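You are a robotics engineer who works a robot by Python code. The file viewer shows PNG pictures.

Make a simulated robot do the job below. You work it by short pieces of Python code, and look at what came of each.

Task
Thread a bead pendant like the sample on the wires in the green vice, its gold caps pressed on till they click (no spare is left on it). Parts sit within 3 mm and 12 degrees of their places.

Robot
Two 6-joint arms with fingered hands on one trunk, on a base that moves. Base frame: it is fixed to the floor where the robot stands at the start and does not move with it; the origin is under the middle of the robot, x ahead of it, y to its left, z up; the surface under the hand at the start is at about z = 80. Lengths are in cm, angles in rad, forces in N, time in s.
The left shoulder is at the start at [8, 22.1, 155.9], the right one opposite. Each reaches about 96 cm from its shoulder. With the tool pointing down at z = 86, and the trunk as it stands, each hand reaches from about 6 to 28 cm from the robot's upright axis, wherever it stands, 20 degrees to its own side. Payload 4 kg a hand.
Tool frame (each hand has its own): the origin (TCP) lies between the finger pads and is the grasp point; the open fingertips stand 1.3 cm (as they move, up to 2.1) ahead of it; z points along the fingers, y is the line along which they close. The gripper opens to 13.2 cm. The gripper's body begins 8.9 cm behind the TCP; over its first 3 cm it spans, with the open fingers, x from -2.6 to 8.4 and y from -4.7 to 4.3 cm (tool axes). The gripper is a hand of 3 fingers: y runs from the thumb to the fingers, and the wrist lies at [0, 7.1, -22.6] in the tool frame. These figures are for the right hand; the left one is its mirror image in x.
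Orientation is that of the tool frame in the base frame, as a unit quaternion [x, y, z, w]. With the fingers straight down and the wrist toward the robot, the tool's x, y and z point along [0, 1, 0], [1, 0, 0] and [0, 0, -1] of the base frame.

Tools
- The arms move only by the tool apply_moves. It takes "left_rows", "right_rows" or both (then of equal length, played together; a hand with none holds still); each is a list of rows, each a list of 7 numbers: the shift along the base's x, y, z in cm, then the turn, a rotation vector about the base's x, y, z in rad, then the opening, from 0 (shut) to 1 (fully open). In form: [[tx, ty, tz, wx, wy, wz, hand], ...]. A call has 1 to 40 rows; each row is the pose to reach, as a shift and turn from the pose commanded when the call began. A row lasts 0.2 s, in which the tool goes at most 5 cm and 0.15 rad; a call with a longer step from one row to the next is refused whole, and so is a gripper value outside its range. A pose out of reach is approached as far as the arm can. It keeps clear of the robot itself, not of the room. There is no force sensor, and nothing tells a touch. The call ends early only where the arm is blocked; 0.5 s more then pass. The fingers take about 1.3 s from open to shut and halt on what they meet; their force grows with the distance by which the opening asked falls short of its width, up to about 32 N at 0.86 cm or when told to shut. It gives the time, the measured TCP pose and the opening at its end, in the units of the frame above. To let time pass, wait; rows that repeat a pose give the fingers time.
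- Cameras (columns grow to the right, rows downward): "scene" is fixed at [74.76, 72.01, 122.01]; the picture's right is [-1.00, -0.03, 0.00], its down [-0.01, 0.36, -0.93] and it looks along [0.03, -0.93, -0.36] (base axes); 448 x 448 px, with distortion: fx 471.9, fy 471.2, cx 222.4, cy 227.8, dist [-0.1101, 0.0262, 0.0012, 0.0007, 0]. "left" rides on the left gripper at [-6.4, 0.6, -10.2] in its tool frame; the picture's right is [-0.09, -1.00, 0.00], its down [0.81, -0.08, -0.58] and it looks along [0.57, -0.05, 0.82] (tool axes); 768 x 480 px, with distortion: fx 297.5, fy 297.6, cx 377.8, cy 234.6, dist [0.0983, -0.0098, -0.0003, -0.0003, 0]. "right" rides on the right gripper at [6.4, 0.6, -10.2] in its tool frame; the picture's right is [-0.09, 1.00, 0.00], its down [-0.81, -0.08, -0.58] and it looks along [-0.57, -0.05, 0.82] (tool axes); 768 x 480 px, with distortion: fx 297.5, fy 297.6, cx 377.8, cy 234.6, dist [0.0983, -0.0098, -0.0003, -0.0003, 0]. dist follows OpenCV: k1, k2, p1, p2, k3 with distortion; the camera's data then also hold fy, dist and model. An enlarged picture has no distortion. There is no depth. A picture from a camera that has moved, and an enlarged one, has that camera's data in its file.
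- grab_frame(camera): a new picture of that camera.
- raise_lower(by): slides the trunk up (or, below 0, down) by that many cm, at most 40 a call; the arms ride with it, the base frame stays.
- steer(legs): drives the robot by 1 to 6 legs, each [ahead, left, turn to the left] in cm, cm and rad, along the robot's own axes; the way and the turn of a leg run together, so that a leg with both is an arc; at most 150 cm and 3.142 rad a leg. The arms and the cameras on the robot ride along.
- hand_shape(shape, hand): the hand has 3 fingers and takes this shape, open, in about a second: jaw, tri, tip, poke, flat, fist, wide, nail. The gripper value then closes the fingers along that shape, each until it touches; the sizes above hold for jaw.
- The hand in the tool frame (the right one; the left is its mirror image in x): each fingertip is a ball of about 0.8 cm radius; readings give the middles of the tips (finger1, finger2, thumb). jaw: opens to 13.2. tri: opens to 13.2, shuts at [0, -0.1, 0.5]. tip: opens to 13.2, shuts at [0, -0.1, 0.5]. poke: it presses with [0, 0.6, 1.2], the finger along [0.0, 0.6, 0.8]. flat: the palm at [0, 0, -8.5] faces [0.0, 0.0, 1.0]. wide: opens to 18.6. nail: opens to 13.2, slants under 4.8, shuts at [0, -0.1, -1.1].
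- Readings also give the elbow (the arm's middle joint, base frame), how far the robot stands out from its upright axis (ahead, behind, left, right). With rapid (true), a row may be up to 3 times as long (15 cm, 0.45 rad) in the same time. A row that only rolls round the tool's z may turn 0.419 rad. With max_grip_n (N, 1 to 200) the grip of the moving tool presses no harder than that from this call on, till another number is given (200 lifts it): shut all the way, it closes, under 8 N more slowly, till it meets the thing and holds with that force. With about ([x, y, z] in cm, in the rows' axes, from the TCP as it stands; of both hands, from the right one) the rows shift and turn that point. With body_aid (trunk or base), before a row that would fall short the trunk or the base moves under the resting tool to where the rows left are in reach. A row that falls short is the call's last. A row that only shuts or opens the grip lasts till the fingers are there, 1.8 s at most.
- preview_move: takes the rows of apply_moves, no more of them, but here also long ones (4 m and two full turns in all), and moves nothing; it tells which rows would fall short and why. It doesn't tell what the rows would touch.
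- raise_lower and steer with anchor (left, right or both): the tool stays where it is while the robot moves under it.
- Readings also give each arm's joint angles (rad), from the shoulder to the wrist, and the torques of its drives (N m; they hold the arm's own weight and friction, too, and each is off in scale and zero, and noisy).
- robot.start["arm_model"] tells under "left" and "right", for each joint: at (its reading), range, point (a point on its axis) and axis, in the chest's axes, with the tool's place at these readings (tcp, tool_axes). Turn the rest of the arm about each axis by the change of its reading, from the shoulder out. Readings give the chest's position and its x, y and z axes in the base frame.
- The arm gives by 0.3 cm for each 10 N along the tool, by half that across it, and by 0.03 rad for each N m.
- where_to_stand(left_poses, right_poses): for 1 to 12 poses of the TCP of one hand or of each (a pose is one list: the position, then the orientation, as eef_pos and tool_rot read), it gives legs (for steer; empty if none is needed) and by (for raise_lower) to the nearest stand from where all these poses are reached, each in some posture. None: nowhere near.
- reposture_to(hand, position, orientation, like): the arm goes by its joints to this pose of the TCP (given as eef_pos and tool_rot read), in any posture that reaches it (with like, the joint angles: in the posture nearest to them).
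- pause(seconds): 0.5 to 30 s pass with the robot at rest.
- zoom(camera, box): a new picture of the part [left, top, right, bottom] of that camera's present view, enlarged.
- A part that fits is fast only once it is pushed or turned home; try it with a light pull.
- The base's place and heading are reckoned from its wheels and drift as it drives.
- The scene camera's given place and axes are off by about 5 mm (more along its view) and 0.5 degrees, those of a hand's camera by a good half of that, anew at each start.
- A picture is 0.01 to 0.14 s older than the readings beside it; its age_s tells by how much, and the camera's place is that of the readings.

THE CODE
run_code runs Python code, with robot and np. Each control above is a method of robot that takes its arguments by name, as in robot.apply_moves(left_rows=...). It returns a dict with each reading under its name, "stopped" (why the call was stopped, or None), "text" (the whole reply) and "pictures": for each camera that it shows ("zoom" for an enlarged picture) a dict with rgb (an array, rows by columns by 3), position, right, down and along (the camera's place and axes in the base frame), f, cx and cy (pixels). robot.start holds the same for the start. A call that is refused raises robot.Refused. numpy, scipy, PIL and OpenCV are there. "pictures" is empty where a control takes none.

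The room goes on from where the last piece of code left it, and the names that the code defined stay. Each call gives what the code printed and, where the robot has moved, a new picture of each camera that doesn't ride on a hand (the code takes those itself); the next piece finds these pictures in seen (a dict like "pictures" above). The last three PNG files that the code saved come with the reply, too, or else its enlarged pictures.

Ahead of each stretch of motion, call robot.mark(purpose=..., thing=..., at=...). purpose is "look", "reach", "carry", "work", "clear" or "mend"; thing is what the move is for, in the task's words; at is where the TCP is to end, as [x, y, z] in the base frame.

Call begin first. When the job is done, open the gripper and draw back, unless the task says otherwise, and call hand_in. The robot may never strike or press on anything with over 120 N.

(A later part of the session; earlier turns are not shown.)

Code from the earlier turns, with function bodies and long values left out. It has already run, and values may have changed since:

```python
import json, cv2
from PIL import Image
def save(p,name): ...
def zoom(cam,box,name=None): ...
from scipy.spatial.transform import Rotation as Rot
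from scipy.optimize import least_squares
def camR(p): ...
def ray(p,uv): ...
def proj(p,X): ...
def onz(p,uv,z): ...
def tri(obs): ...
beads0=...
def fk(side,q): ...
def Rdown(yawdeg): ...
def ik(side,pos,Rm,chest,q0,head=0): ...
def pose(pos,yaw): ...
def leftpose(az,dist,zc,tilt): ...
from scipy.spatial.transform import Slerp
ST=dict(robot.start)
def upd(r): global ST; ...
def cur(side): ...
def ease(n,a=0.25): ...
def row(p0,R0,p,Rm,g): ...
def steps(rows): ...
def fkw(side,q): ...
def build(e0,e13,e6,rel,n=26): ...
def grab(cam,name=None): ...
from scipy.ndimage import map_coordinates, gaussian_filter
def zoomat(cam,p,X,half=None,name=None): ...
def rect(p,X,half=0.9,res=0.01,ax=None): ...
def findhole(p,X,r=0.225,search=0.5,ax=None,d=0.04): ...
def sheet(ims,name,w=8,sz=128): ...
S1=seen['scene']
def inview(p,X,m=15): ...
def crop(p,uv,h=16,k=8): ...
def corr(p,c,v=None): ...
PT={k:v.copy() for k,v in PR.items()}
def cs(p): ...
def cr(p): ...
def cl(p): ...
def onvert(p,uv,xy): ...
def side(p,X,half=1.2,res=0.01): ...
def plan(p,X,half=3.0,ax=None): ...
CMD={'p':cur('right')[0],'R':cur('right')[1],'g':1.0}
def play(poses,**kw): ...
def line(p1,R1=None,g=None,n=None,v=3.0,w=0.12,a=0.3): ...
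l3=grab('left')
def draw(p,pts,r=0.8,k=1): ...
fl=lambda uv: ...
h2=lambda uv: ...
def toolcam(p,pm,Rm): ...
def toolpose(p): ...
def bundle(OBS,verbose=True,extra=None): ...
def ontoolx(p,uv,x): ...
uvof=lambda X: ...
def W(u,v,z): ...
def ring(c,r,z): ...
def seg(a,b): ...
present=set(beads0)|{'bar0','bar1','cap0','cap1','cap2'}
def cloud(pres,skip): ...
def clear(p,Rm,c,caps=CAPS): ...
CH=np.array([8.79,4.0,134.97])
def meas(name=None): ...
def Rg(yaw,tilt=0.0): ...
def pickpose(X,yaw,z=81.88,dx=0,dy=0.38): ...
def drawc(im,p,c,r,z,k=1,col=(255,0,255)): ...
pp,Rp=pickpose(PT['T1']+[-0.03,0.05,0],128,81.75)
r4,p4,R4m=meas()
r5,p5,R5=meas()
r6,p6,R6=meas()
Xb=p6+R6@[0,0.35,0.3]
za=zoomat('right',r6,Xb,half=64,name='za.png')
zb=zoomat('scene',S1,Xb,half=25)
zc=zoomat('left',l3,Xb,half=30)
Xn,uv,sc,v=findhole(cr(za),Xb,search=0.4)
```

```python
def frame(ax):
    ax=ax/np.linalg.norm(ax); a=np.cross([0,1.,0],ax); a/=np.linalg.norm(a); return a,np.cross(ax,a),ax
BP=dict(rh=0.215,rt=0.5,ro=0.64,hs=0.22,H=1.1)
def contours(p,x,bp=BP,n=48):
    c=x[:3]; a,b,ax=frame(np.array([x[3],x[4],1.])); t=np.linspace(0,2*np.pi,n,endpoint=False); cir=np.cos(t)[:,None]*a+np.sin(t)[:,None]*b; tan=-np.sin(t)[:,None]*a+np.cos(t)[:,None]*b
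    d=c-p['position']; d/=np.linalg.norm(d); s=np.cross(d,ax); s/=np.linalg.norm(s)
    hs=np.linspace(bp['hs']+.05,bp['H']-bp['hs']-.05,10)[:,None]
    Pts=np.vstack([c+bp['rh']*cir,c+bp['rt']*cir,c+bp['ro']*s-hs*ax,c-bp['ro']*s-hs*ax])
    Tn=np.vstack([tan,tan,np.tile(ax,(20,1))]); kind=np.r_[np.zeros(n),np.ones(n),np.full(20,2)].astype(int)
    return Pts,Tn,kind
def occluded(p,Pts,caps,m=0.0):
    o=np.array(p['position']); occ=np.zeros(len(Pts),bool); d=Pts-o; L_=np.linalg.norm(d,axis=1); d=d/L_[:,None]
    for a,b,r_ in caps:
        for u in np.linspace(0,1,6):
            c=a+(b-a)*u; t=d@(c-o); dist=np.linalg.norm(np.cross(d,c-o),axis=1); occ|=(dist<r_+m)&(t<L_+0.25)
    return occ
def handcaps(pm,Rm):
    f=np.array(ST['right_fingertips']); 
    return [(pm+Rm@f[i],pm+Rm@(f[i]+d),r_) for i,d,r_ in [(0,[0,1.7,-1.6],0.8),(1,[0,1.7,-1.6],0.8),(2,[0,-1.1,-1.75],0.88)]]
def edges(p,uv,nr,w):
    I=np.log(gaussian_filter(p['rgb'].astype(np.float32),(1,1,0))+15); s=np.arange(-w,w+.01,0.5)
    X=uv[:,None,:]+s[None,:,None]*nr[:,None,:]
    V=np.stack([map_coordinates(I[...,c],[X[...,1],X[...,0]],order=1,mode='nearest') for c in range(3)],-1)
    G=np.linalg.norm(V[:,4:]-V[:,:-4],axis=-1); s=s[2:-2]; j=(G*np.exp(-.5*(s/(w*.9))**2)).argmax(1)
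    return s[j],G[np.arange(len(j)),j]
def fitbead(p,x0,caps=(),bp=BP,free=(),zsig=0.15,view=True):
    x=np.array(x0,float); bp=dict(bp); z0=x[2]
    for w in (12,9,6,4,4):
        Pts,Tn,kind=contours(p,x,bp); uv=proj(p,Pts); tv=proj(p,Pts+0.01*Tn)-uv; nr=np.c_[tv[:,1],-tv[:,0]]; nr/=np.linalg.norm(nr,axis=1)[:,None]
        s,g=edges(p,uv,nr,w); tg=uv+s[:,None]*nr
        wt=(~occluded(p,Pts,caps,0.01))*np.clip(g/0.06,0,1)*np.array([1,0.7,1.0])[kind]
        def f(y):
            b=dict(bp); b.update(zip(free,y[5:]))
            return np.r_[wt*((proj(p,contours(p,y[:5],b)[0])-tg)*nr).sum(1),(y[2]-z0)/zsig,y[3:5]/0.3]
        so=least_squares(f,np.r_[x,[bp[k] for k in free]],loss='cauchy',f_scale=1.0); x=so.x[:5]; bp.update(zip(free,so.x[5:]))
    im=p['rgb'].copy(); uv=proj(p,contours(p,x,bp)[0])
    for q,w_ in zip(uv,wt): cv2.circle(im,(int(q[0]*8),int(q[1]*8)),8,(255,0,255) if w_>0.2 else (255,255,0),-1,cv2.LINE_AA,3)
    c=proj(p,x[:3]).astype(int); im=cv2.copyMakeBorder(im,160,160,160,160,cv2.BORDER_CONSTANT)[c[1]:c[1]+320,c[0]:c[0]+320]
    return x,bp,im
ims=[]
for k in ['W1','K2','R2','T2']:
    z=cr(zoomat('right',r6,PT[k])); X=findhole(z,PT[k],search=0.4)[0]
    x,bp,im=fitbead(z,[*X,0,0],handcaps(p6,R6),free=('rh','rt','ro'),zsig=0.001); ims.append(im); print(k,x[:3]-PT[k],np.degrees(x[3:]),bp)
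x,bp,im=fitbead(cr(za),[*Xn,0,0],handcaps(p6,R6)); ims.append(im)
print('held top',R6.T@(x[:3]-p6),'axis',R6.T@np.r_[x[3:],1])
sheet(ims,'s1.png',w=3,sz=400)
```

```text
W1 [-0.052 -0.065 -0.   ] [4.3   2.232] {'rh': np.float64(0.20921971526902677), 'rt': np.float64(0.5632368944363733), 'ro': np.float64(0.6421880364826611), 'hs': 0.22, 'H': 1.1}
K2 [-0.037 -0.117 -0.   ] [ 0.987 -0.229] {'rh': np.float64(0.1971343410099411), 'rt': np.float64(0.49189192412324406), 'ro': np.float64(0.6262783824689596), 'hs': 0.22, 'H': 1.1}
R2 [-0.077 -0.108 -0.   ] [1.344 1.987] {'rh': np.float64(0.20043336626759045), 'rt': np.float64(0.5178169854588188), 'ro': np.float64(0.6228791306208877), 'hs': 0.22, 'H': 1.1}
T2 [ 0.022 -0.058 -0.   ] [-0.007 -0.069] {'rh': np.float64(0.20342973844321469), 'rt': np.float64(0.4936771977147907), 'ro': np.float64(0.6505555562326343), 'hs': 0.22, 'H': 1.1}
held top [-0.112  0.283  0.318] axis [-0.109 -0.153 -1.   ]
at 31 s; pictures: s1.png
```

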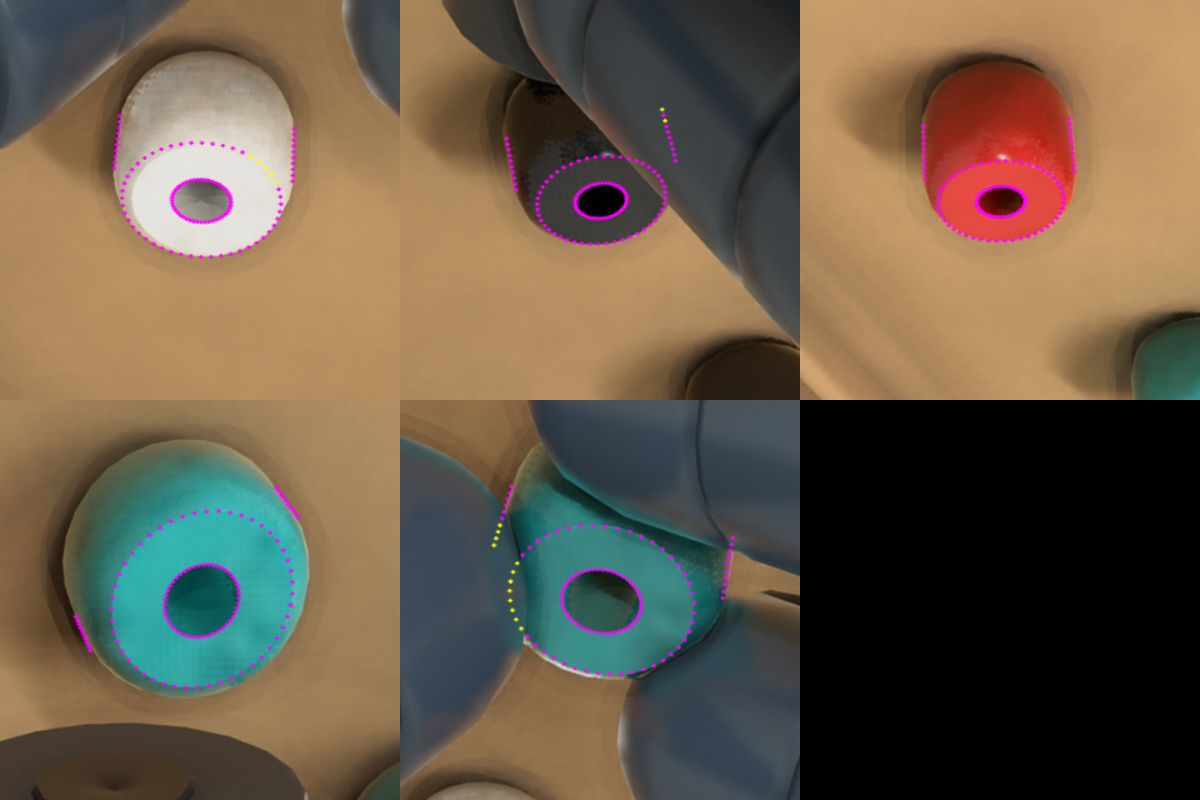

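```python
BP.update(rh=0.203,rt=0.495,ro=0.64)
def held(p,pm,Rm,guess=(0,0.35,0.3),name=None):
    Xb=pm+Rm@guess; z=cr(zoomat('right',p,Xb)); caps=handcaps(pm,Rm)
    X=findhole(z,Xb,r=0.205,search=0.35,ax=(Rm[:,0],Rm[:,1]),d=0.035)[0]; a0=-Rm[:,2]
    x,bp,im=fitbead(z,[*X,a0[0]/a0[2],a0[1]/a0[2]],caps)
    ax=np.r_[x[3:],1]; ax/=np.linalg.norm(ax); top=Rm.T@(x[:3]-pm); at=Rm.T@ax; bot=top-1.1*at
    print('  held top',top,'axis',at,'bottom',bot,'world tilt deg',np.degrees(x[3:]))
    if name: Image.fromarray(cv2.resize(im,None,fx=1.5,fy=1.5)).save(name)
    return dict(top=top,ax=at,bot=bot,im=im)
hb=held(r6,p6,R6)
def upright(yaw,at,k=1.0):
    v=np.cross(at,[0,0,-1.]); s=np.linalg.norm(v)
    return Rdown(yaw)@Rot.from_rotvec(v/max(s,1e-9)*np.arcsin(s)*k).as_matrix()
def bez(P,R1,g=None,v=3.6,w=0.13,a=0.28,rw=(0,1),gw=(0,1),n=None):
    from math import comb
    P=np.array([CMD['p']]+[np.array(q,float) for q in P]); m=len(P)-1; t=np.linspace(0,1,400)[:,None]
    B=sum(comb(m,i)*t**i*(1-t)**(m-i)*P[i] for i in range(m+1)); s=np.r_[0,np.cumsum(np.linalg.norm(np.diff(B,axis=0),axis=1))]
    ang=Rot.from_matrix(R1@CMD['R'].T).magnitude(); g0=CMD['g']; g=g0 if g is None else g
    n=n or int(np.ceil(max(s[-1]/v,ang/w/(rw[1]-rw[0]))/(1-a))); sl=Slerp([0,1],Rot.from_matrix([CMD['R'],R1])); out=[]
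    for u in ease(n,a):
        p=np.array([np.interp(u*s[-1],s,B[:,i]) for i in range(3)]); f=lambda wv:float(np.clip((u-wv[0])/(wv[1]-wv[0]),0,1))
        out.append((p,sl(f(rw)).as_matrix(),g0+(g-g0)*f(gw)))
    return out
YW=161.7
def towire(k,hb,clear_=0.7,yaw=YW,kk=1.0):
    R1=upright(yaw,hb['ax'],kk); p1=PT['t'+k]+[0,0,clear_]-R1@hb['bot']
    d=CMD['p']-p1; d[2]=0; d/=np.linalg.norm(d)
    return bez([CMD['p']+[0,0,9],p1+d*9+[0,0,3.0],p1],R1,rw=(0.05,1)),p1
path,p1=towire('A',hb)
for p,_,_ in path: print(p,end=' ')
pv=robot.preview_move(right_rows=[row(CMD['p'],CMD['R'],*q) for q in path]); print(pv['text'])
if pv['text'].startswith('every'):
    robot.mark(purpose='carry',thing='teal bead',at=p1.tolist())
    r=play(path); r7,p7,R7=meas('r7.png'); hb=held(r7,p7,R7)
    l7=grab('left'); zc=zoomat('left',l7,PT['tA']+[0,0,0.5],half=40); zb=zoomat('scene',S1,PT['tA']+[0,0,0.5],half=25)
    Image.fromarray(zc['rgb'][::-1,::-1]).save('zc.png'); Image.fromarray(cv2.resize(zb['rgb'],None,fx=2,fy=2,interpolation=cv2.INTER_CUBIC)).save('zb.png')
```

```text
held top [-0.079  0.285  0.261] axis [-0.078 -0.144 -0.987] bottom [0.006 0.443 1.346] world tilt deg [ 8.53  -3.833]
[ 73.433 -22.256  84.458] [ 73.218 -22.185  85.964] [ 72.333 -21.892  88.319] [ 70.409 -21.255  90.973] [ 67.895 -20.422  93.12 ] [ 65.052 -19.481  94.755] [ 62.006 -18.473  95.914] [ 58.832 -17.422  96.599] [ 55.66  -16.372  96.765] [ 53.263 -15.578  96.5  ] [ 51.855 -15.112  96.15 ] [ 51.394 -14.96   95.999] every row is in reach
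right fingertips at the last pose, as now bent (base frame): [[50.3, -15.9, 95.3], [50.7, -13.5, 95.5], [52.3, -15.3, 95.8]]
t 33.4 stop None pos [ 51.38 -14.97  96.1 ] err [-0.014 -0.01   0.101] rot [-0.976  0.955 -7.003] gap 0.22 [[1.22, 0.81, 0.48], [-1.17, 1.16, 0.52], [0.01, -1.02, 0.32]]
  cam pose [ 51.391 -15.046  96.075] err [-0.003 -0.086  0.076] rot [-1.268 -0.759 -3.557]
  held top [-0.111  0.286  0.313] axis [-0.079 -0.161 -0.984] bottom [-0.024  0.463  1.395] world tilt deg [ 0.925 -0.153]
at 33 s; pictures: scene, r7.png, zc.png, zb.png
```

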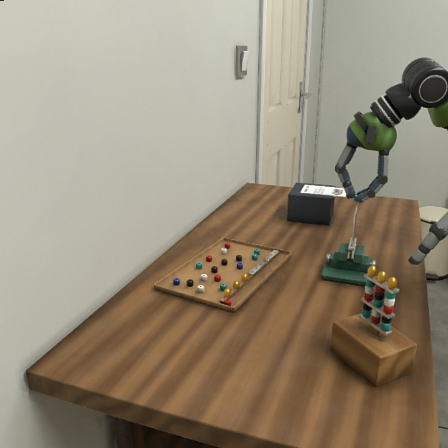

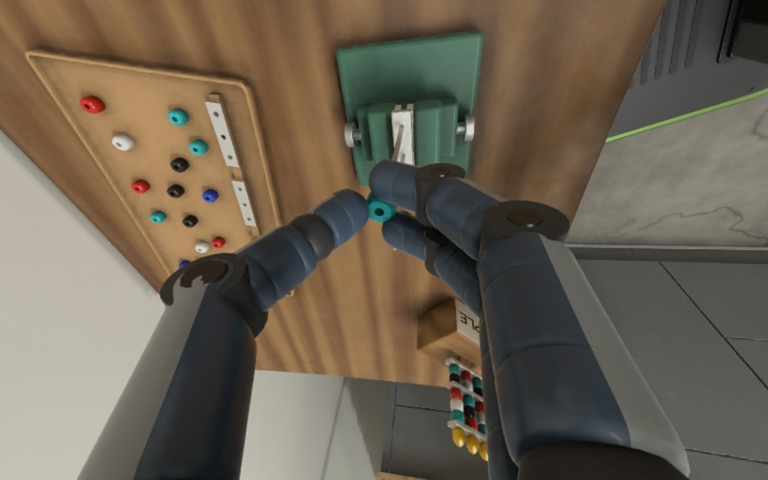

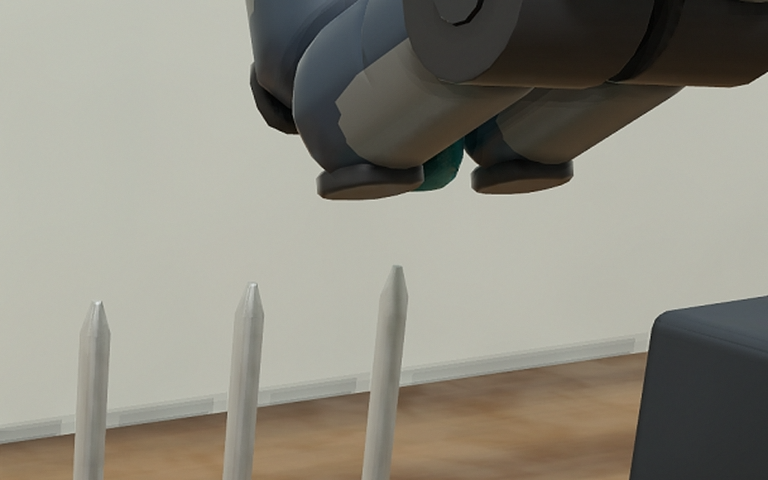

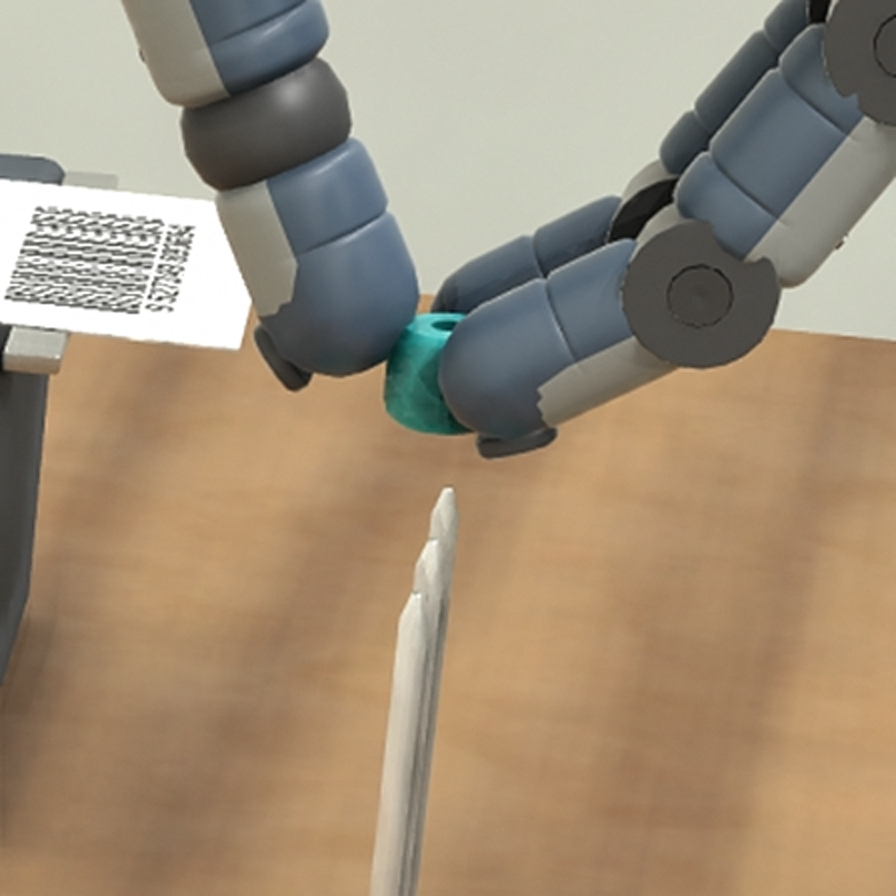

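```python
from scipy.spatial import ConvexHull
PROF_B=[(0.495,0),(0.59,0.1),(0.64,0.28),(0.64,0.82),(0.59,1.0),(0.495,1.1)]
def silh(p,top,ax,prof,step=4):
    a,b,ax=frame(np.array(ax,float)); t=np.linspace(0,2*np.pi,72,endpoint=False); cir=np.cos(t)[:,None]*a+np.sin(t)[:,None]*b
    P=np.vstack([top+r_*cir-h*ax for r_,h in prof]); uv=proj(p,P); v=ConvexHull(uv).vertices; v=np.r_[v,v[0]]
    s=np.r_[0,np.cumsum(np.linalg.norm(np.diff(uv[v],axis=0),axis=1))]; ss=np.arange(0,s[-1],step)
    U=np.c_[[np.interp(ss,s,uv[v,i]) for i in range(2)]].T; X=np.c_[[np.interp(ss,s,P[v,i]) for i in range(3)]].T
    T=np.roll(U,-1,0)-np.roll(U,1,0); N=np.c_[T[:,1],-T[:,0]]; return U,N/np.linalg.norm(N,axis=1)[:,None],X
def shiftfit(p,U,N,wt,ws=(8,5,3,3)):
    d=np.zeros(2)
    for w in ws:
        s,g=edges(p,U+d,N,w); k=wt*np.clip(g/0.08,0,1); tg=s+N@d
        d=least_squares(lambda y:np.r_[k*(N@y-tg),y*0.02],d,loss='cauchy',f_scale=0.7).x
    return d,k
PROF_W=[(0.045,0),(0.13,0.38),(0.13,0.39)]
def wireshift(p,keys='ABC',length=1.5,zmax=None):
    Us=[];Ns=[];Ws=[]
    for k in keys:
        U,N,X=silh(p,PT['t'+k],[0,0,1],PROF_W+[(0.13,length)],step=2); m=X[:,2]>PT['t'+k][2]-length+0.02
        if p['rgb'].shape[1]==448:
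            m&=~occluded(p,X,[(PT['t'+j]-[0,0,h],PT['t'+j]-[0,0,h+0.5],0.13) for j in 'ABC' if j>k for h in (0.15,0.65)])
        Us.append(U[m]);Ns.append(N[m])
    U=np.vstack(Us);N=np.vstack(Ns); d,k=shiftfit(p,U,N,np.ones(len(U)),ws=(10,6,3,3) if p['rgb'].shape[1]!=448 else (3,3)); return d,U+d
def nailcaps(pm,Rm):
    f=np.array(ST['right_fingertips']); return [(pm+Rm@(f[i]+[-0.3,0.3,0.55]),pm+Rm@(f[i]+[0.3,0.3,0.55]),0.25) for i in (0,1)]
def relview(cam,pfull,top,ax,pm,Rm,prof=PROF_B,keys='ABC'):
    z=zoomat(cam,pfull,top-[0,0,1.2],half=25 if cam=='scene' else 40); z=cs(z) if cam=='scene' else cl(z)
    dw,UW=wireshift(z,keys); z2=dict(z); z2['cx']=z['cx']+dw[0]; z2['cy']=z['cy']+dw[1]
    U,N,X=silh(z2,top,ax,prof,step=2 if cam=='scene' else 3)
    wt=~occluded(z2,X,handcaps(pm,Rm)+nailcaps(pm,Rm),0.04)
    d,k=shiftfit(z2,U,N,wt*1.0,ws=(6,4,3) if cam=='scene' else (12,7,4))
    sc=np.linalg.norm(top-z['position'])/z['f']; K=2 if cam=='scene' else 1
    im=cv2.resize(z['rgb'],None,fx=K,fy=K,interpolation=cv2.INTER_CUBIC)
    for q,c in [(q,(255,0,255) if k_>0.2 else (255,255,0)) for q,k_ in zip(U+d,k)]+[(q,(0,0,255)) for q in UW]:
        q=(q+.5)*K-.5; cv2.circle(im,(int(q[0]*8),int(q[1]*8)),7,c,-1,cv2.LINE_AA,3)
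    c=((proj(z2,top-[0,0,1.0])+.5)*K).astype(int); im=cv2.copyMakeBorder(im,200,200,200,200,cv2.BORDER_CONSTANT)[c[1]:c[1]+400,c[0]:c[0]+400]
    if cam=='left': im=im[::-1,::-1]
    Rc=camR(z); Hm=(N*k[:,None]).T@(N*k[:,None])
    print('  ',cam,'wire shift',dw*sc,'part shift',d*sc,'info',np.linalg.eigvalsh(Hm))
    return Rc[:2],d*sc,Hm,im
def solve_rel(views,prior=0.15):
    A=np.eye(3)/prior**2; b=np.zeros(3)
    for J,d,Hm,_ in views:
        w,V=np.linalg.eigh(Hm); Wm=V@np.diag(1/(0.06**2/np.maximum(w,1e-3)+0.015**2))@V.T
        A+=J.T@Wm@J; b+=J.T@Wm@d
    return np.linalg.solve(A,b)
top=p7+R7@hb['top']; ax=R7@hb['ax']
vs=[relview('scene',S1,top,ax,p7,R7),relview('left',l7,top,ax,p7,R7)]
dl=solve_rel(vs); print('delta',dl,'bottom - tip',top+dl-1.1*ax-PT['tA'])
sheet([v[3] for v in vs]+[hb['im']],'s1.png',w=3,sz=480)
zz=zoomat('right',r7,PT['bA']); im=zz['rgb'].copy()
drawc(im,cr(zz),PT['bA'],0.13,PT['bA'][2]); drawc(im,cr(zz),PT['bB'],0.13,PT['bB'][2]); Image.fromarray(im).save('za.png')
```

```text
scene wire shift [-0.006  0.018] part shift [-0.129 -0.059] info [14.141 32.859]
   left wire shift [0.001 0.015] part shift [-0.124  0.175] info [1.032 9.621]
delta [ 0.128 -0.29  -0.048] bottom - tip [ 0.126 -0.34   0.679]
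at 33 s; pictures: s1.png, za.png
```

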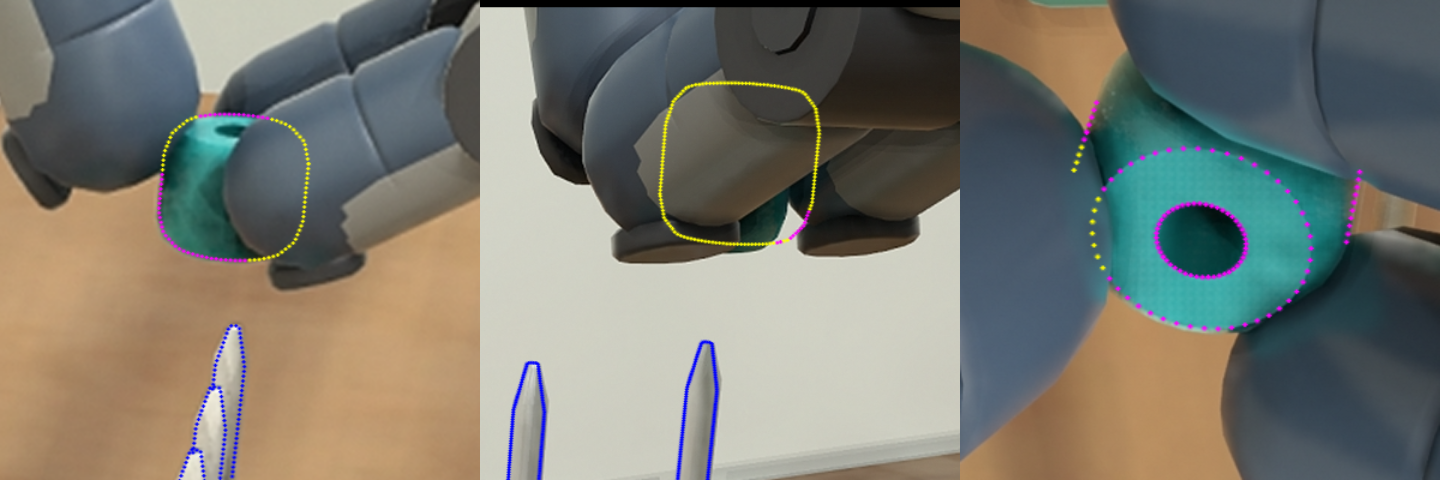

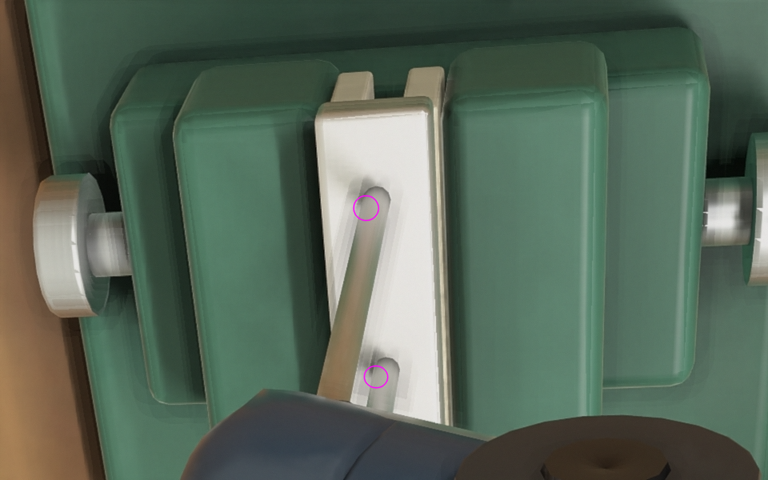

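```python
PROF_W=[(0.05,0),(0.148,0.38),(0.148,0.39)]
def wireshift(p,keys='ABC',length=1.3,hide=None):
    Us=[];Ns=[]
    for k in keys:
        U,N,X=silh(p,PT['t'+k],[0,0,1],PROF_W+[(0.148,length)],step=2); m=X[:,2]>PT['t'+k][2]-length+0.02
        if p['rgb'].shape[1]==448:
            m&=~occluded(p,X,[(PT['t'+j]-[0,0,h],PT['t'+j]-[0,0,h+0.5],0.15) for j in 'ABC' if j>k for h in (0.15,0.65)])
        Us.append(U[m]);Ns.append(N[m])
    U=np.vstack(Us);N=np.vstack(Ns); d,k=shiftfit(p,U,N,np.ones(len(U)),ws=(10,6,3,3) if p['rgb'].shape[1]!=448 else (3,3)); return d,U+d
def edges2(p,uv,nr,w):
    I=gaussian_filter(p['rgb'].astype(np.float32).mean(2),1); s=np.arange(-w,w+.01,0.5); X=uv[:,None,:]+s[None,:,None]*nr[:,None,:]
    V=map_coordinates(I,[X[...,1],X[...,0]],order=1,mode='nearest'); G=(V[:,4:]-V[:,:-4])/255; s=s[2:-2]; j=(G*np.exp(-.5*(s/(w*.9))**2)).argmax(1)
    return s[j],G[np.arange(len(j)),j]
DL=np.array([0.135,0.025,0.05])
def relfit(hb,pm,Rm,k,prof=PROF_B,H=1.1,name='s1.png',keys='ABC',d0=None,wl=1.3):
    top=pm+Rm@hb['top']; ax=Rm@hb['ax']; lf=grab('left'); Z=[]
    for cam,pf in(('scene',S1),('left',lf)):
        z=zoomat(cam,pf,PT['t'+k]+[0,0,0.3],half=25 if cam=='scene' else 40); z=cs(z) if cam=='scene' else cl(z)
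        dw,UW=wireshift(z,keys,wl); z['cx']+=dw[0]; z['cy']+=dw[1]; Z.append((cam,z,UW,dw))
    d0=DL.copy() if d0 is None else np.array(d0); d=d0.copy()
    for it,(ws,wl_) in enumerate([(6,0),(4,14),(3,8),(3,4)]):
        rows=[];rhs=[];keep=[]
        for cam,z,UW,dw in Z:
            U,N,X=silh(z,top+d,ax,prof,step=2 if cam=='scene' else 3); c=U.mean(0); N*=np.sign(((U-c)*N).sum(1))[:,None]
            caps=handcaps(pm+d,Rm)+nailcaps(pm+d,Rm); sc=np.linalg.norm(top-z['position'])/z['f']
            if cam=='scene': s,g=edges(z,U,N,ws); wt=(~occluded(z,X,caps,0.04))*np.clip(g/0.08,0,1)
            else:
                s,g=edges2(z,U,N,max(wl_,3)); wt=(~occluded(z,X,caps[1:2]+caps[4:5],0.03))*np.clip((g-0.02)/0.08,0,1)*(wl_>0)*((X-top-d)@ax<-0.5)
                o=U+(s[:,None]+3)*N; br=map_coordinates(z['rgb'].mean(2),[o[:,1],o[:,0]],order=1,mode='nearest'); wt=wt*(br>140)
            rows.append(wt[:,None]*(N@camR(z)[:2])); rhs.append(wt*s*sc); keep.append((U,wt))
        A=np.vstack(rows); b=np.concatenate(rhs)
        dd=least_squares(lambda y:np.r_[(A@y-b)/0.02,(d+y-d0)/0.05],np.zeros(3),loss='cauchy',f_scale=1.2).x; d=d+dd
    ims=[]
    for (cam,z,UW,dw),(U,wt) in zip(Z,keep):
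        K=2 if cam=='scene' else 1; im=cv2.resize(z['rgb'],None,fx=K,fy=K,interpolation=cv2.INTER_CUBIC)
        if cam=='left': im=(255*(im/255.)**0.7).astype(np.uint8)
        for q,c in [(q,(255,0,255) if k_>0.2 else (255,255,0)) for q,k_ in zip(U[::2],wt[::2])]+[(q,(0,0,255)) for q in UW[::2]]:
            q=(q+.5)*K-.5; cv2.circle(im,(int(q[0]*8),int(q[1]*8)),7,c,-1,cv2.LINE_AA,3)
        c=((proj(z,top-[0,0,1.0])+.5)*K).astype(int); im=cv2.copyMakeBorder(im,170,170,170,170,cv2.BORDER_CONSTANT)[c[1]:c[1]+340,c[0]:c[0]+340]
        ims.append(im[::-1,::-1] if cam=='left' else im)
    if 'im' in hb: ims.append(hb['im'])
    sheet(ims,name,w=3,sz=400)
    e=top+d-H*ax-PT['t'+k]; print('  delta',d,'bottom-tip',e,'n',[round(float(w.sum())) for _,w in keep],'wire shifts',[z[3] for z in Z])
    return e,d
e,d=relfit(hb,p7,R7,'A',name='s0.png')
tg=CMD['p']-e+[0,0,0.15]
robot.mark(purpose='carry',thing='teal bead',at=tg.tolist())
if np.linalg.norm(e[:2]-[0.133,-0.025])<0.08:
    r=play(line(tg,n=2)); r7,p7,R7=meas(); hb=held(r7,p7,R7); e,d=relfit(hb,p7,R7,'A')
```

```text
delta [ 0.131 -0.008  0.06 ] bottom-tip [ 0.129 -0.058  0.787] n [47, 16] wire shifts [array([-0.132,  1.111]), array([-0.628,  2.225])]
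t 34.2 stop None pos [ 51.13 -15.02  95.52] err [-0.135 -0.119  0.158] rot [-0.976  0.955 -7.003] gap 0.22 [[1.22, 0.81, 0.48], [-1.17, 1.16, 0.52], [0.01, -1.02, 0.32]]
  cam pose [ 51.282 -15.075  95.569] err [ 0.017 -0.173  0.207] rot [ 0.568  1.141 -5.046]
  held top [-0.101  0.287  0.296] axis [-0.082 -0.163 -0.983] bottom [-0.01   0.467  1.377] world tilt deg [ 1.237 -0.128]
  delta [ 0.041 -0.031 -0.047] bottom-tip [-0.083 -0.12   0.19 ] n [47, 14] wire shifts [array([-0.08 ,  1.208]), array([-1.059,  2.859])]
at 34 s; pictures: scene, s0.png, s1.png
```

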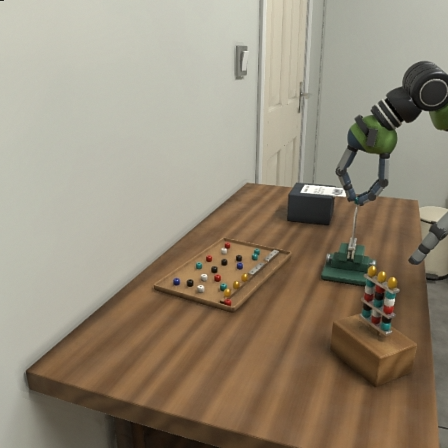

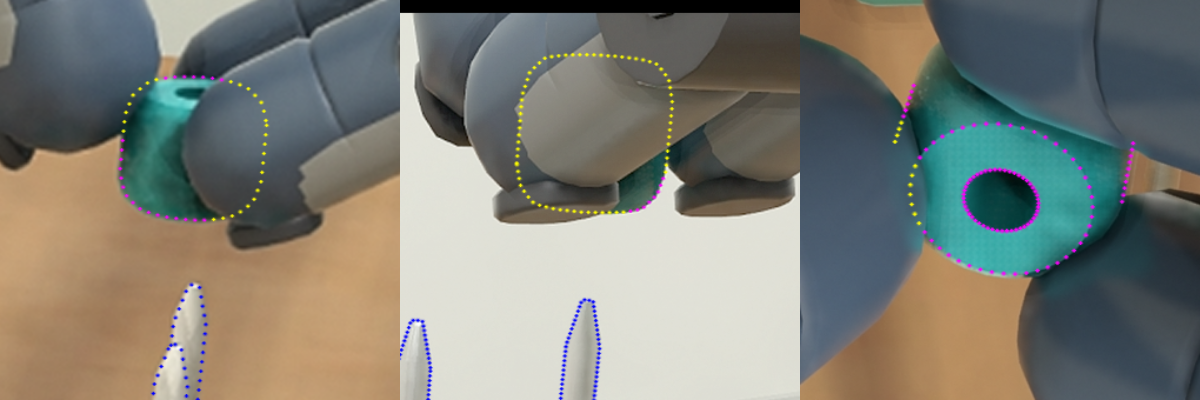

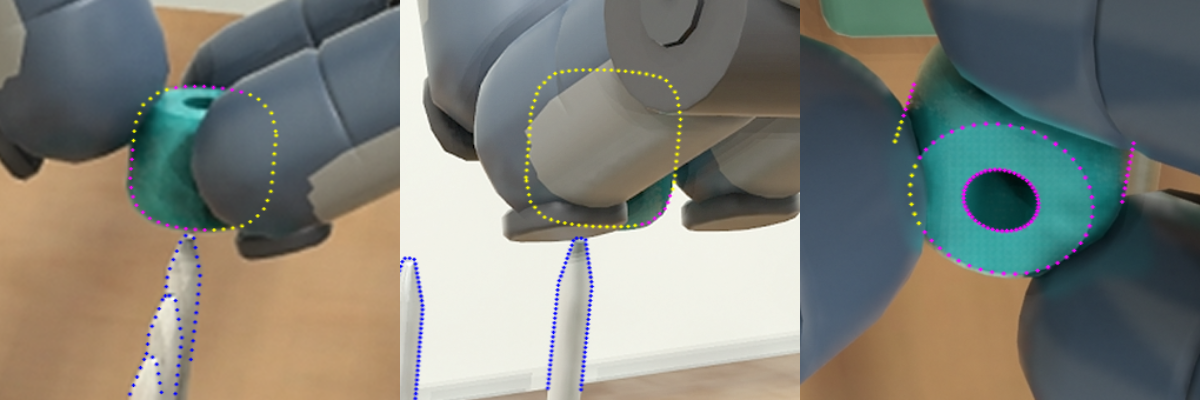

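```python
HIS=[]
def qcmd(p=None,Rm=None): return ik('right',CMD['p'] if p is None else p,CMD['R'] if Rm is None else Rm,CH,ST['right_joint angles'])[0]
HIS.append((CMD['p'].copy(),CMD['R'],e.copy(),hb)); qa=qcmd(); print(ST['right_joint angles'],qa)
print('last move dq',(qa-qcmd(p1))*1000,'approach dq',(qcmd(p1)-qcmd(*path[-2][:2]))*1000)
tg=CMD['p']-e+[0,0,0.08]
print('next dq',(qcmd(tg)-qa)*1000,'descent dq',(qcmd(tg-[0,0,0.8])-qcmd(tg))*1000)
r=play(line(tg,n=1,a=0.5)); r7,p7,R7=meas(); hb=held(r7,p7,R7); e,d=relfit(hb,p7,R7,'A'); print(ST['right_joint angles'])
```

```text
[-0.192, -0.195, 0.0, 2.475, -0.328, -1.489, -2.705] [-0.19  -0.193  0.     2.46  -0.321 -1.479 -2.708]
last move dq [ -3.25  -15.588   0.     -8.53   -2.914  22.118   9.962] approach dq [ -5.849 -18.184   0.     10.119   2.567  11.705  -0.502]
next dq [-4.038  0.888  0.    -4.611 -2.968  2.547  4.141] descent dq [ -0.028 -14.601   0.    -14.84   -1.036  27.894   9.475]
t 34.9 stop None pos [ 51.32 -14.76  95.55] err [-0.028  0.021  0.298] rot [-0.976  0.955 -7.003] gap 0.22 [[1.22, 0.81, 0.48], [-1.17, 1.16, 0.52], [0.01, -1.02, 0.32]]
  cam pose [ 51.27  -14.881  95.573] err [-0.079 -0.1    0.321] rot [-0.537  0.845 -4.136]
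  held top [-0.103  0.287  0.299] axis [-0.079 -0.164 -0.983] bottom [-0.016  0.467  1.381] world tilt deg [ 1.187 -0.253]
  delta [ 0.127 -0.037 -0.117] bottom-tip [-0.007  0.071  0.12 ] n [47, 14] wire shifts [array([-0.125,  1.615]), array([-1.464,  4.542])]
[-0.199, -0.194, 0.0, 2.471, -0.333, -1.489, -2.7]
at 35 s; pictures: scene, s1.png
```

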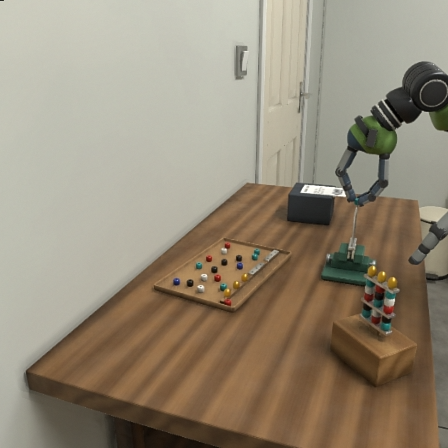

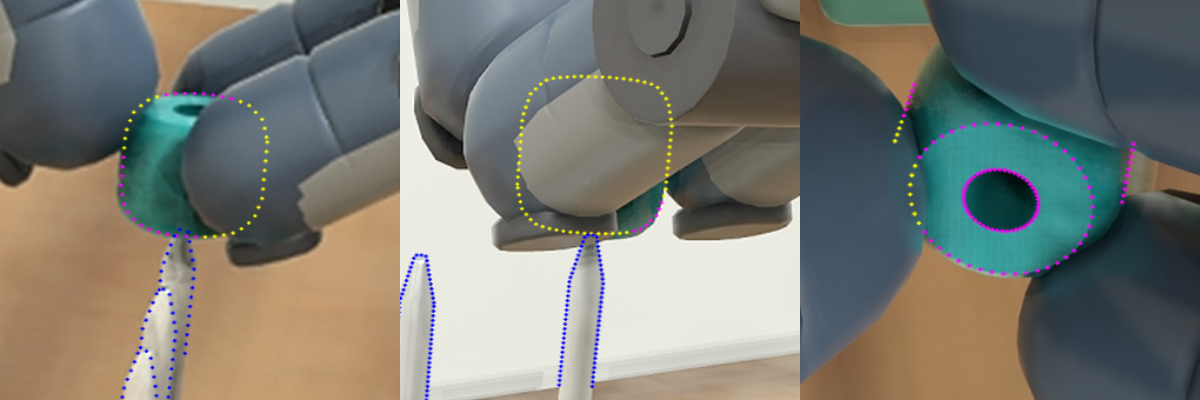

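```python
tg=CMD['p']+[0,-0.04,-0.9]
robot.mark(purpose='carry',thing='teal bead',at=tg.tolist())
r=play(line(tg,n=3)); r7,p7,R7=meas(); hb=held(r7,p7,R7); e,d=relfit(hb,p7,R7,'A',keys='BC',d0=[0.08,0,-0.05])
```

```text
t 36.0 stop None pos [ 51.16 -14.94  94.57] err [-0.188 -0.119  0.218] rot [-0.976  0.955 -7.003] gap 0.2 [[1.22, 0.81, 0.48], [-1.18, 1.03, 0.47], [0.01, -1.02, 0.32]]
  cam pose [ 51.219 -14.897  94.629] err [-0.13  -0.075  0.277] rot [-1.763 -0.045 -2.617]
  held top [-0.093  0.264  0.302] axis [-0.117 -0.149 -0.982] bottom [0.036 0.428 1.382] world tilt deg [1.027 2.158]
  delta [ 0.073 -0.037 -0.138] bottom-tip [-0.091 -0.007 -0.843] n [41, 21] wire shifts [array([0.21 , 0.353]), array([-1.098,  3.997])]
at 36 s; pictures: scene, s1.png
```

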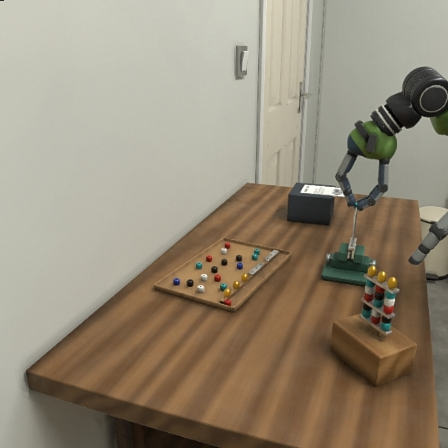

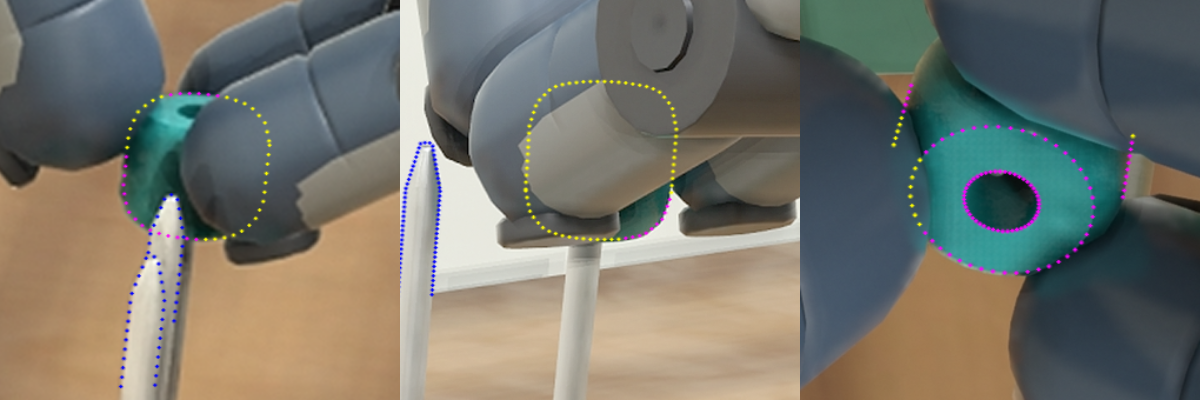

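```python
GO=0.135
CAPS=[([1.2,1.68,0.53],[1.2,3.3,-1.15],0.8),([-1.2,1.68,0.53],[-1.2,3.3,-1.15],0.8),([0,-1.68,0.4],[0,-2.75,-1.4],0.88)]
def clear(p,Rm,c,caps=None):
    q=(c-p)@Rm; m=9
    for a,b,r_ in (caps or CAPS):
        a=np.array(a);b=np.array(b); t=np.clip((q-a)@(b-a)/((b-a)@(b-a)),0,1); m=min(m,np.linalg.norm(q-a-t[:,None]*(b-a),axis=1).min()-r_)
    return m
def reach(p,Rm,y):
    q,e,_=ik('right',p,Rm,CH,[-0.2,0.5,0,1.1,-0.5,-1.3,-np.radians(y-20)]); return e<0.01 and q[3]>0.3 and q[6]>-2.93 and q[5]>-1.95
def bestyaw(k,pres=None,show=True):
    c=cloud(pres or present,k); out=[]
    for y in range(60,181,5):
        p,Rm=pickpose(PT[k],y,81.85,dy=0.33); cl_=clear(p,Rm,c); out.append((min(cl_,0.33)-abs(y-160)*0.0008,y,cl_,p,Rm))
    for s_,y,cl_,p,Rm in sorted(out,key=lambda o:-o[0]):
        if reach(p,Rm,y):
            if show: print(k,'yaw',y,'clear',round(cl_,2))
            return y,cl_
robot.mark(purpose='clear',thing='teal bead',at=CMD['p'].tolist())
r=play([(CMD['p'],CMD['R'],GO)])
present.discard('T1')
def lookwires(name='lw.png',half=85):
    lf=grab('left'); z=zoomat('left',lf,PT['tB']-[0,0,3.0],half=half); Image.fromarray(z['rgb'][::-1,::-1][:,150:620]).save(name); return z
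lookwires()
pr=set(present)
for k in ['R1','T2','K1','W1','K2','bar0','R2','T3','R3','K3','W2','W3','T4','T5']:
    if k in beads0: bestyaw(k,pr)
    pr.discard(k)
```

```text
t 37.2 stop None pos [ 51.14 -14.95  94.55] err [-0.208 -0.129  0.198] rot [-0.976  0.955 -7.003] gap 1.63 [[1.26, 1.74, 0.55], [-1.23, 1.68, 0.47], [-0.02, -1.82, 0.43]]
R1 yaw 80 clear 0.34
T2 yaw 160 clear 0.29
K1 yaw 105 clear 0.34
W1 yaw 130 clear 0.38
K2 yaw 95 clear 0.36
R2 yaw 95 clear 0.36
T3 yaw 75 clear 0.39
R3 yaw 125 clear 0.37
K3 yaw 125 clear 0.48
W2 yaw 160 clear 1.38
W3 yaw 170 clear 0.42
T4 yaw 105 clear 0.15
T5 yaw 160 clear -0.49
at 37 s; pictures: scene, lw.png
```

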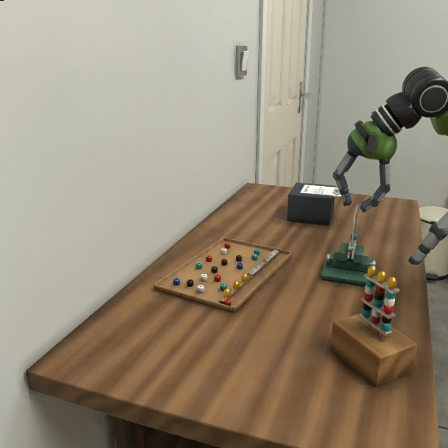

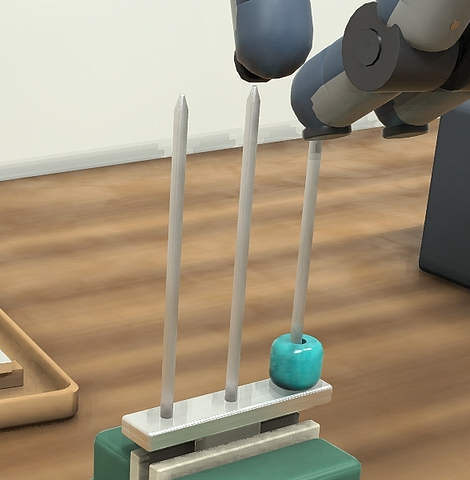

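```python
WIRES=np.vstack([seg(PT['t'+k],PT['t'+k]-[0,0,3]) for k in 'ABC'])
TB=np.array([-0.03,0.03,0])
def pathclear(path,c,skip=0):
    pts=[(CMD['p'],CMD['R'])]+[(p,Rm) for p,Rm,_ in path]; out=[]
    for (a,Ra),(b,Rb) in zip(pts[:-1],pts[1:]):
        out.append(min(clear(a+(b-a)*u,Ra if u<.5 else Rb,c) for u in (.25,.5,.75,1)))
    return np.array(out)
def topick(pp,Rp,g=None):
    c=CMD['p']; return bez([c+[0,0,3],c+[0,0,6.5],pp+[0,0,15],pp+[0,0,8],pp+[0,0,4],pp],Rp,g=g,rw=(0.08,0.88),gw=(0.1,0.6),v=4.2,w=0.145,a=0.25)
def run(path,**kw):
    rows=[row(CMD['p'],CMD['R'],*q) for q in path]; dp,dr=steps(rows); assert dp<5 and dr<0.15,(dp,dr)
    pv=robot.preview_move(right_rows=rows); assert pv['text'].startswith('every'),pv['text']
    return play(path,**kw)
NAME={'R':'red bead','T':'teal bead','K':'black bead','W':'white bead'}
def seebead(k,name='za.png'):
    p,pm,Rm=meas(); z=zoomat('right',p,PT[k],half=80); Xn,uv,sc,v=findhole(cr(z),PT[k],r=0.205,search=0.45,d=0.035); t=Rm.T@(Xn-pm)
    print('  bead in tool',t,'score',round(sc,2),'vs map',Xn-PT[k])
    if name: save(z,name)
    return t,sc
def gopick(k,yaw=None,dx=0,dy=0.33):
    yaw=yaw or bestyaw(k)[0]; pp,Rp=pickpose(PT[k]+TB,yaw,81.80,dx,dy); path=topick(pp,Rp,GO)
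    print('  rows',len(path),'wire clr',pathclear(path,WIRES)[:5],'tray clr',pathclear(path,cloud(present,None))[-4:])
    robot.mark(purpose='reach',thing=NAME[k[0]],at=pp.tolist()); run(path)
    return seebead(k)
t,sc=gopick('R1')
```

```text
R1 yaw 80 clear 0.34
  rows 17 wire clr [0.765 0.765 1.01  1.769 3.229] tray clr [2.217 0.862 0.382 0.275]
t 41.1 stop None pos [ 76.36 -24.17  81.89] err [-0.099 -0.134  0.09 ] rot [-9.788  2.864 -3.709] gap 1.66 [[1.26, 1.74, 0.55], [-1.23, 1.68, 0.47], [-0.02, -1.82, 0.43]]
  cam pose [ 76.458 -24.289  81.824] err [-0.001 -0.253  0.024] rot [-7.613  1.445 -3.156]
  bead in tool [0.136 0.55  0.221] score 0.74 vs map [-0.125  0.015  0.   ]
at 41 s; pictures: scene, za.png
```

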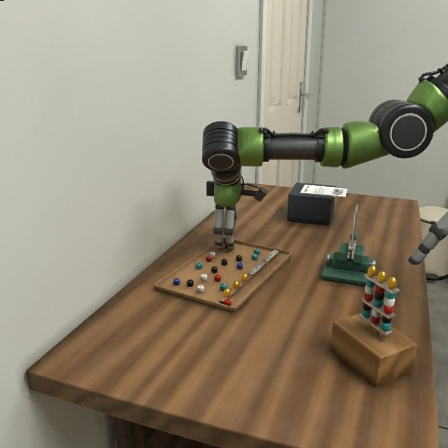

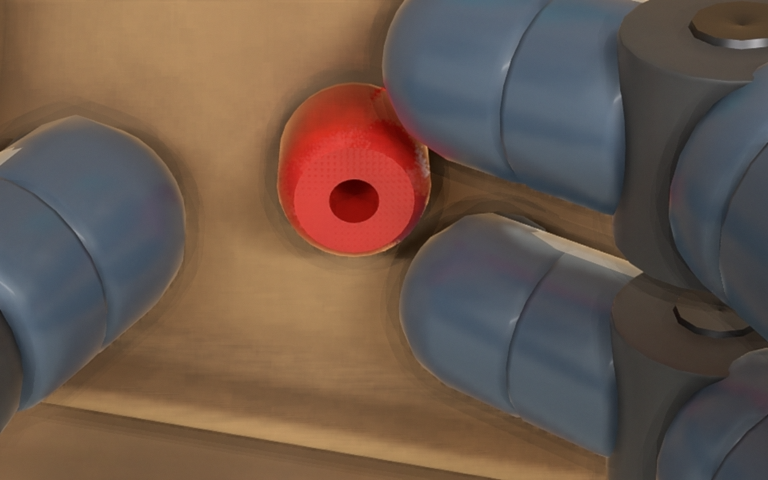

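```python
def close(name='za.png',f=2):
    r=play([(CMD['p'],CMD['R'],0.0)],max_grip_n=f); p,pm,Rm=meas(); return held(p,pm,Rm,name=name)
hb=close()
```

```text
t 42.2 stop None pos [ 76.36 -24.18  81.9 ] err [-0.099 -0.144  0.1  ] rot [-9.788  2.864 -3.709] gap 0.17 [[1.26, 1.05, 0.54], [-1.21, 1.09, 0.52], [0.09, -0.85, 0.39]]
  cam pose [ 76.457 -24.301  81.834] err [-0.002 -0.265  0.034] rot [-7.848  1.582 -3.04 ]
  held top [0.048 0.443 0.151] axis [-0.084 -0.003 -0.996] bottom [0.14  0.446 1.247] world tilt deg [ 4.81  -0.581]
at 42 s; pictures: scene, za.png
```

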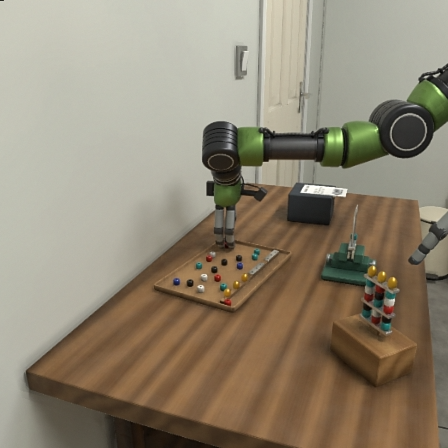

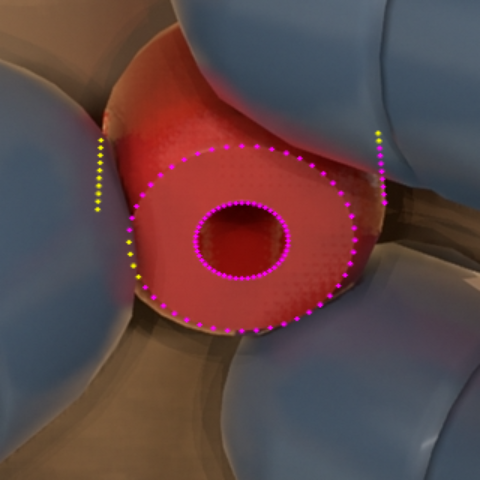

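```python
WB=np.array([0.05,-0.13,0.16])
def towire(k,hb,clear_=0.7,yaw=YW,kk=1.0):
    R1=upright(yaw,hb['ax'],kk); p1=PT['t'+k]+[0,0,clear_]-R1@hb['bot']-WB
    c=CMD['p']; d=c-p1; d[2]=0; d/=np.linalg.norm(d)
    return bez([c+[0,0,4],c+[0,0,12],p1+d*9+[0,0,4.5],p1+[0,0,3.2],p1+[0,0,1.6],p1],R1,rw=(0.07,0.9),v=4.0,w=0.145,a=0.25),p1
def atwire(k,guess=(0,0.35,0.3),**kw):
    global hb,e,d,pm_,Rm_
    p,pm_,Rm_=meas(); hb=held(p,pm_,Rm_,guess); e,d=relfit(hb,pm_,Rm_,k,**kw)
    bias=PT['t'+k]+e-(CMD['p']+CMD['R']@hb['bot']); print('  bias',bias); HIS.append((k,CMD['p'].copy(),CMD['R'],e.copy(),bias))
def carry(k,thing,hb_):
    path,p1=towire(k,hb_); print('  rows',len(path),'wire clr',pathclear(path,WIRES)[-5:])
    robot.mark(purpose='carry',thing=thing,at=p1.tolist()); run(path); atwire(k)
DL=np.array([0.09,-0.02,-0.05])
present.discard('R1'); carry('B','red bead',hb)
```

```text
rows 16 wire clr [3.891 2.537 1.963 1.402 1.166]
t 45.8 stop None pos [ 51.81 -12.83  95.85] err [-0.358  0.133  0.152] rot [ 2.636 -8.024 -2.332] gap 0.21 [[1.26, 1.05, 0.54], [-1.21, 1.09, 0.52], [0.09, -0.85, 0.39]]
  cam pose [ 51.905 -12.852  95.79 ] err [-0.263  0.111  0.091] rot [-0.544 -6.185 -2.248]
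  held top [-0.03   0.483  0.267] axis [-0.092  0.037 -0.995] bottom [0.071 0.442 1.362] world tilt deg [-2.392  1.18 ]
  delta [ 0.092 -0.091 -0.061] bottom-tip [-0.183  0.223  0.459] n [34, 33] wire shifts [array([ 0.186, -0.622]), array([-1.376,  2.232])]
  bias [-0.162  0.02   0.027]
at 46 s; pictures: scene, s1.png
```

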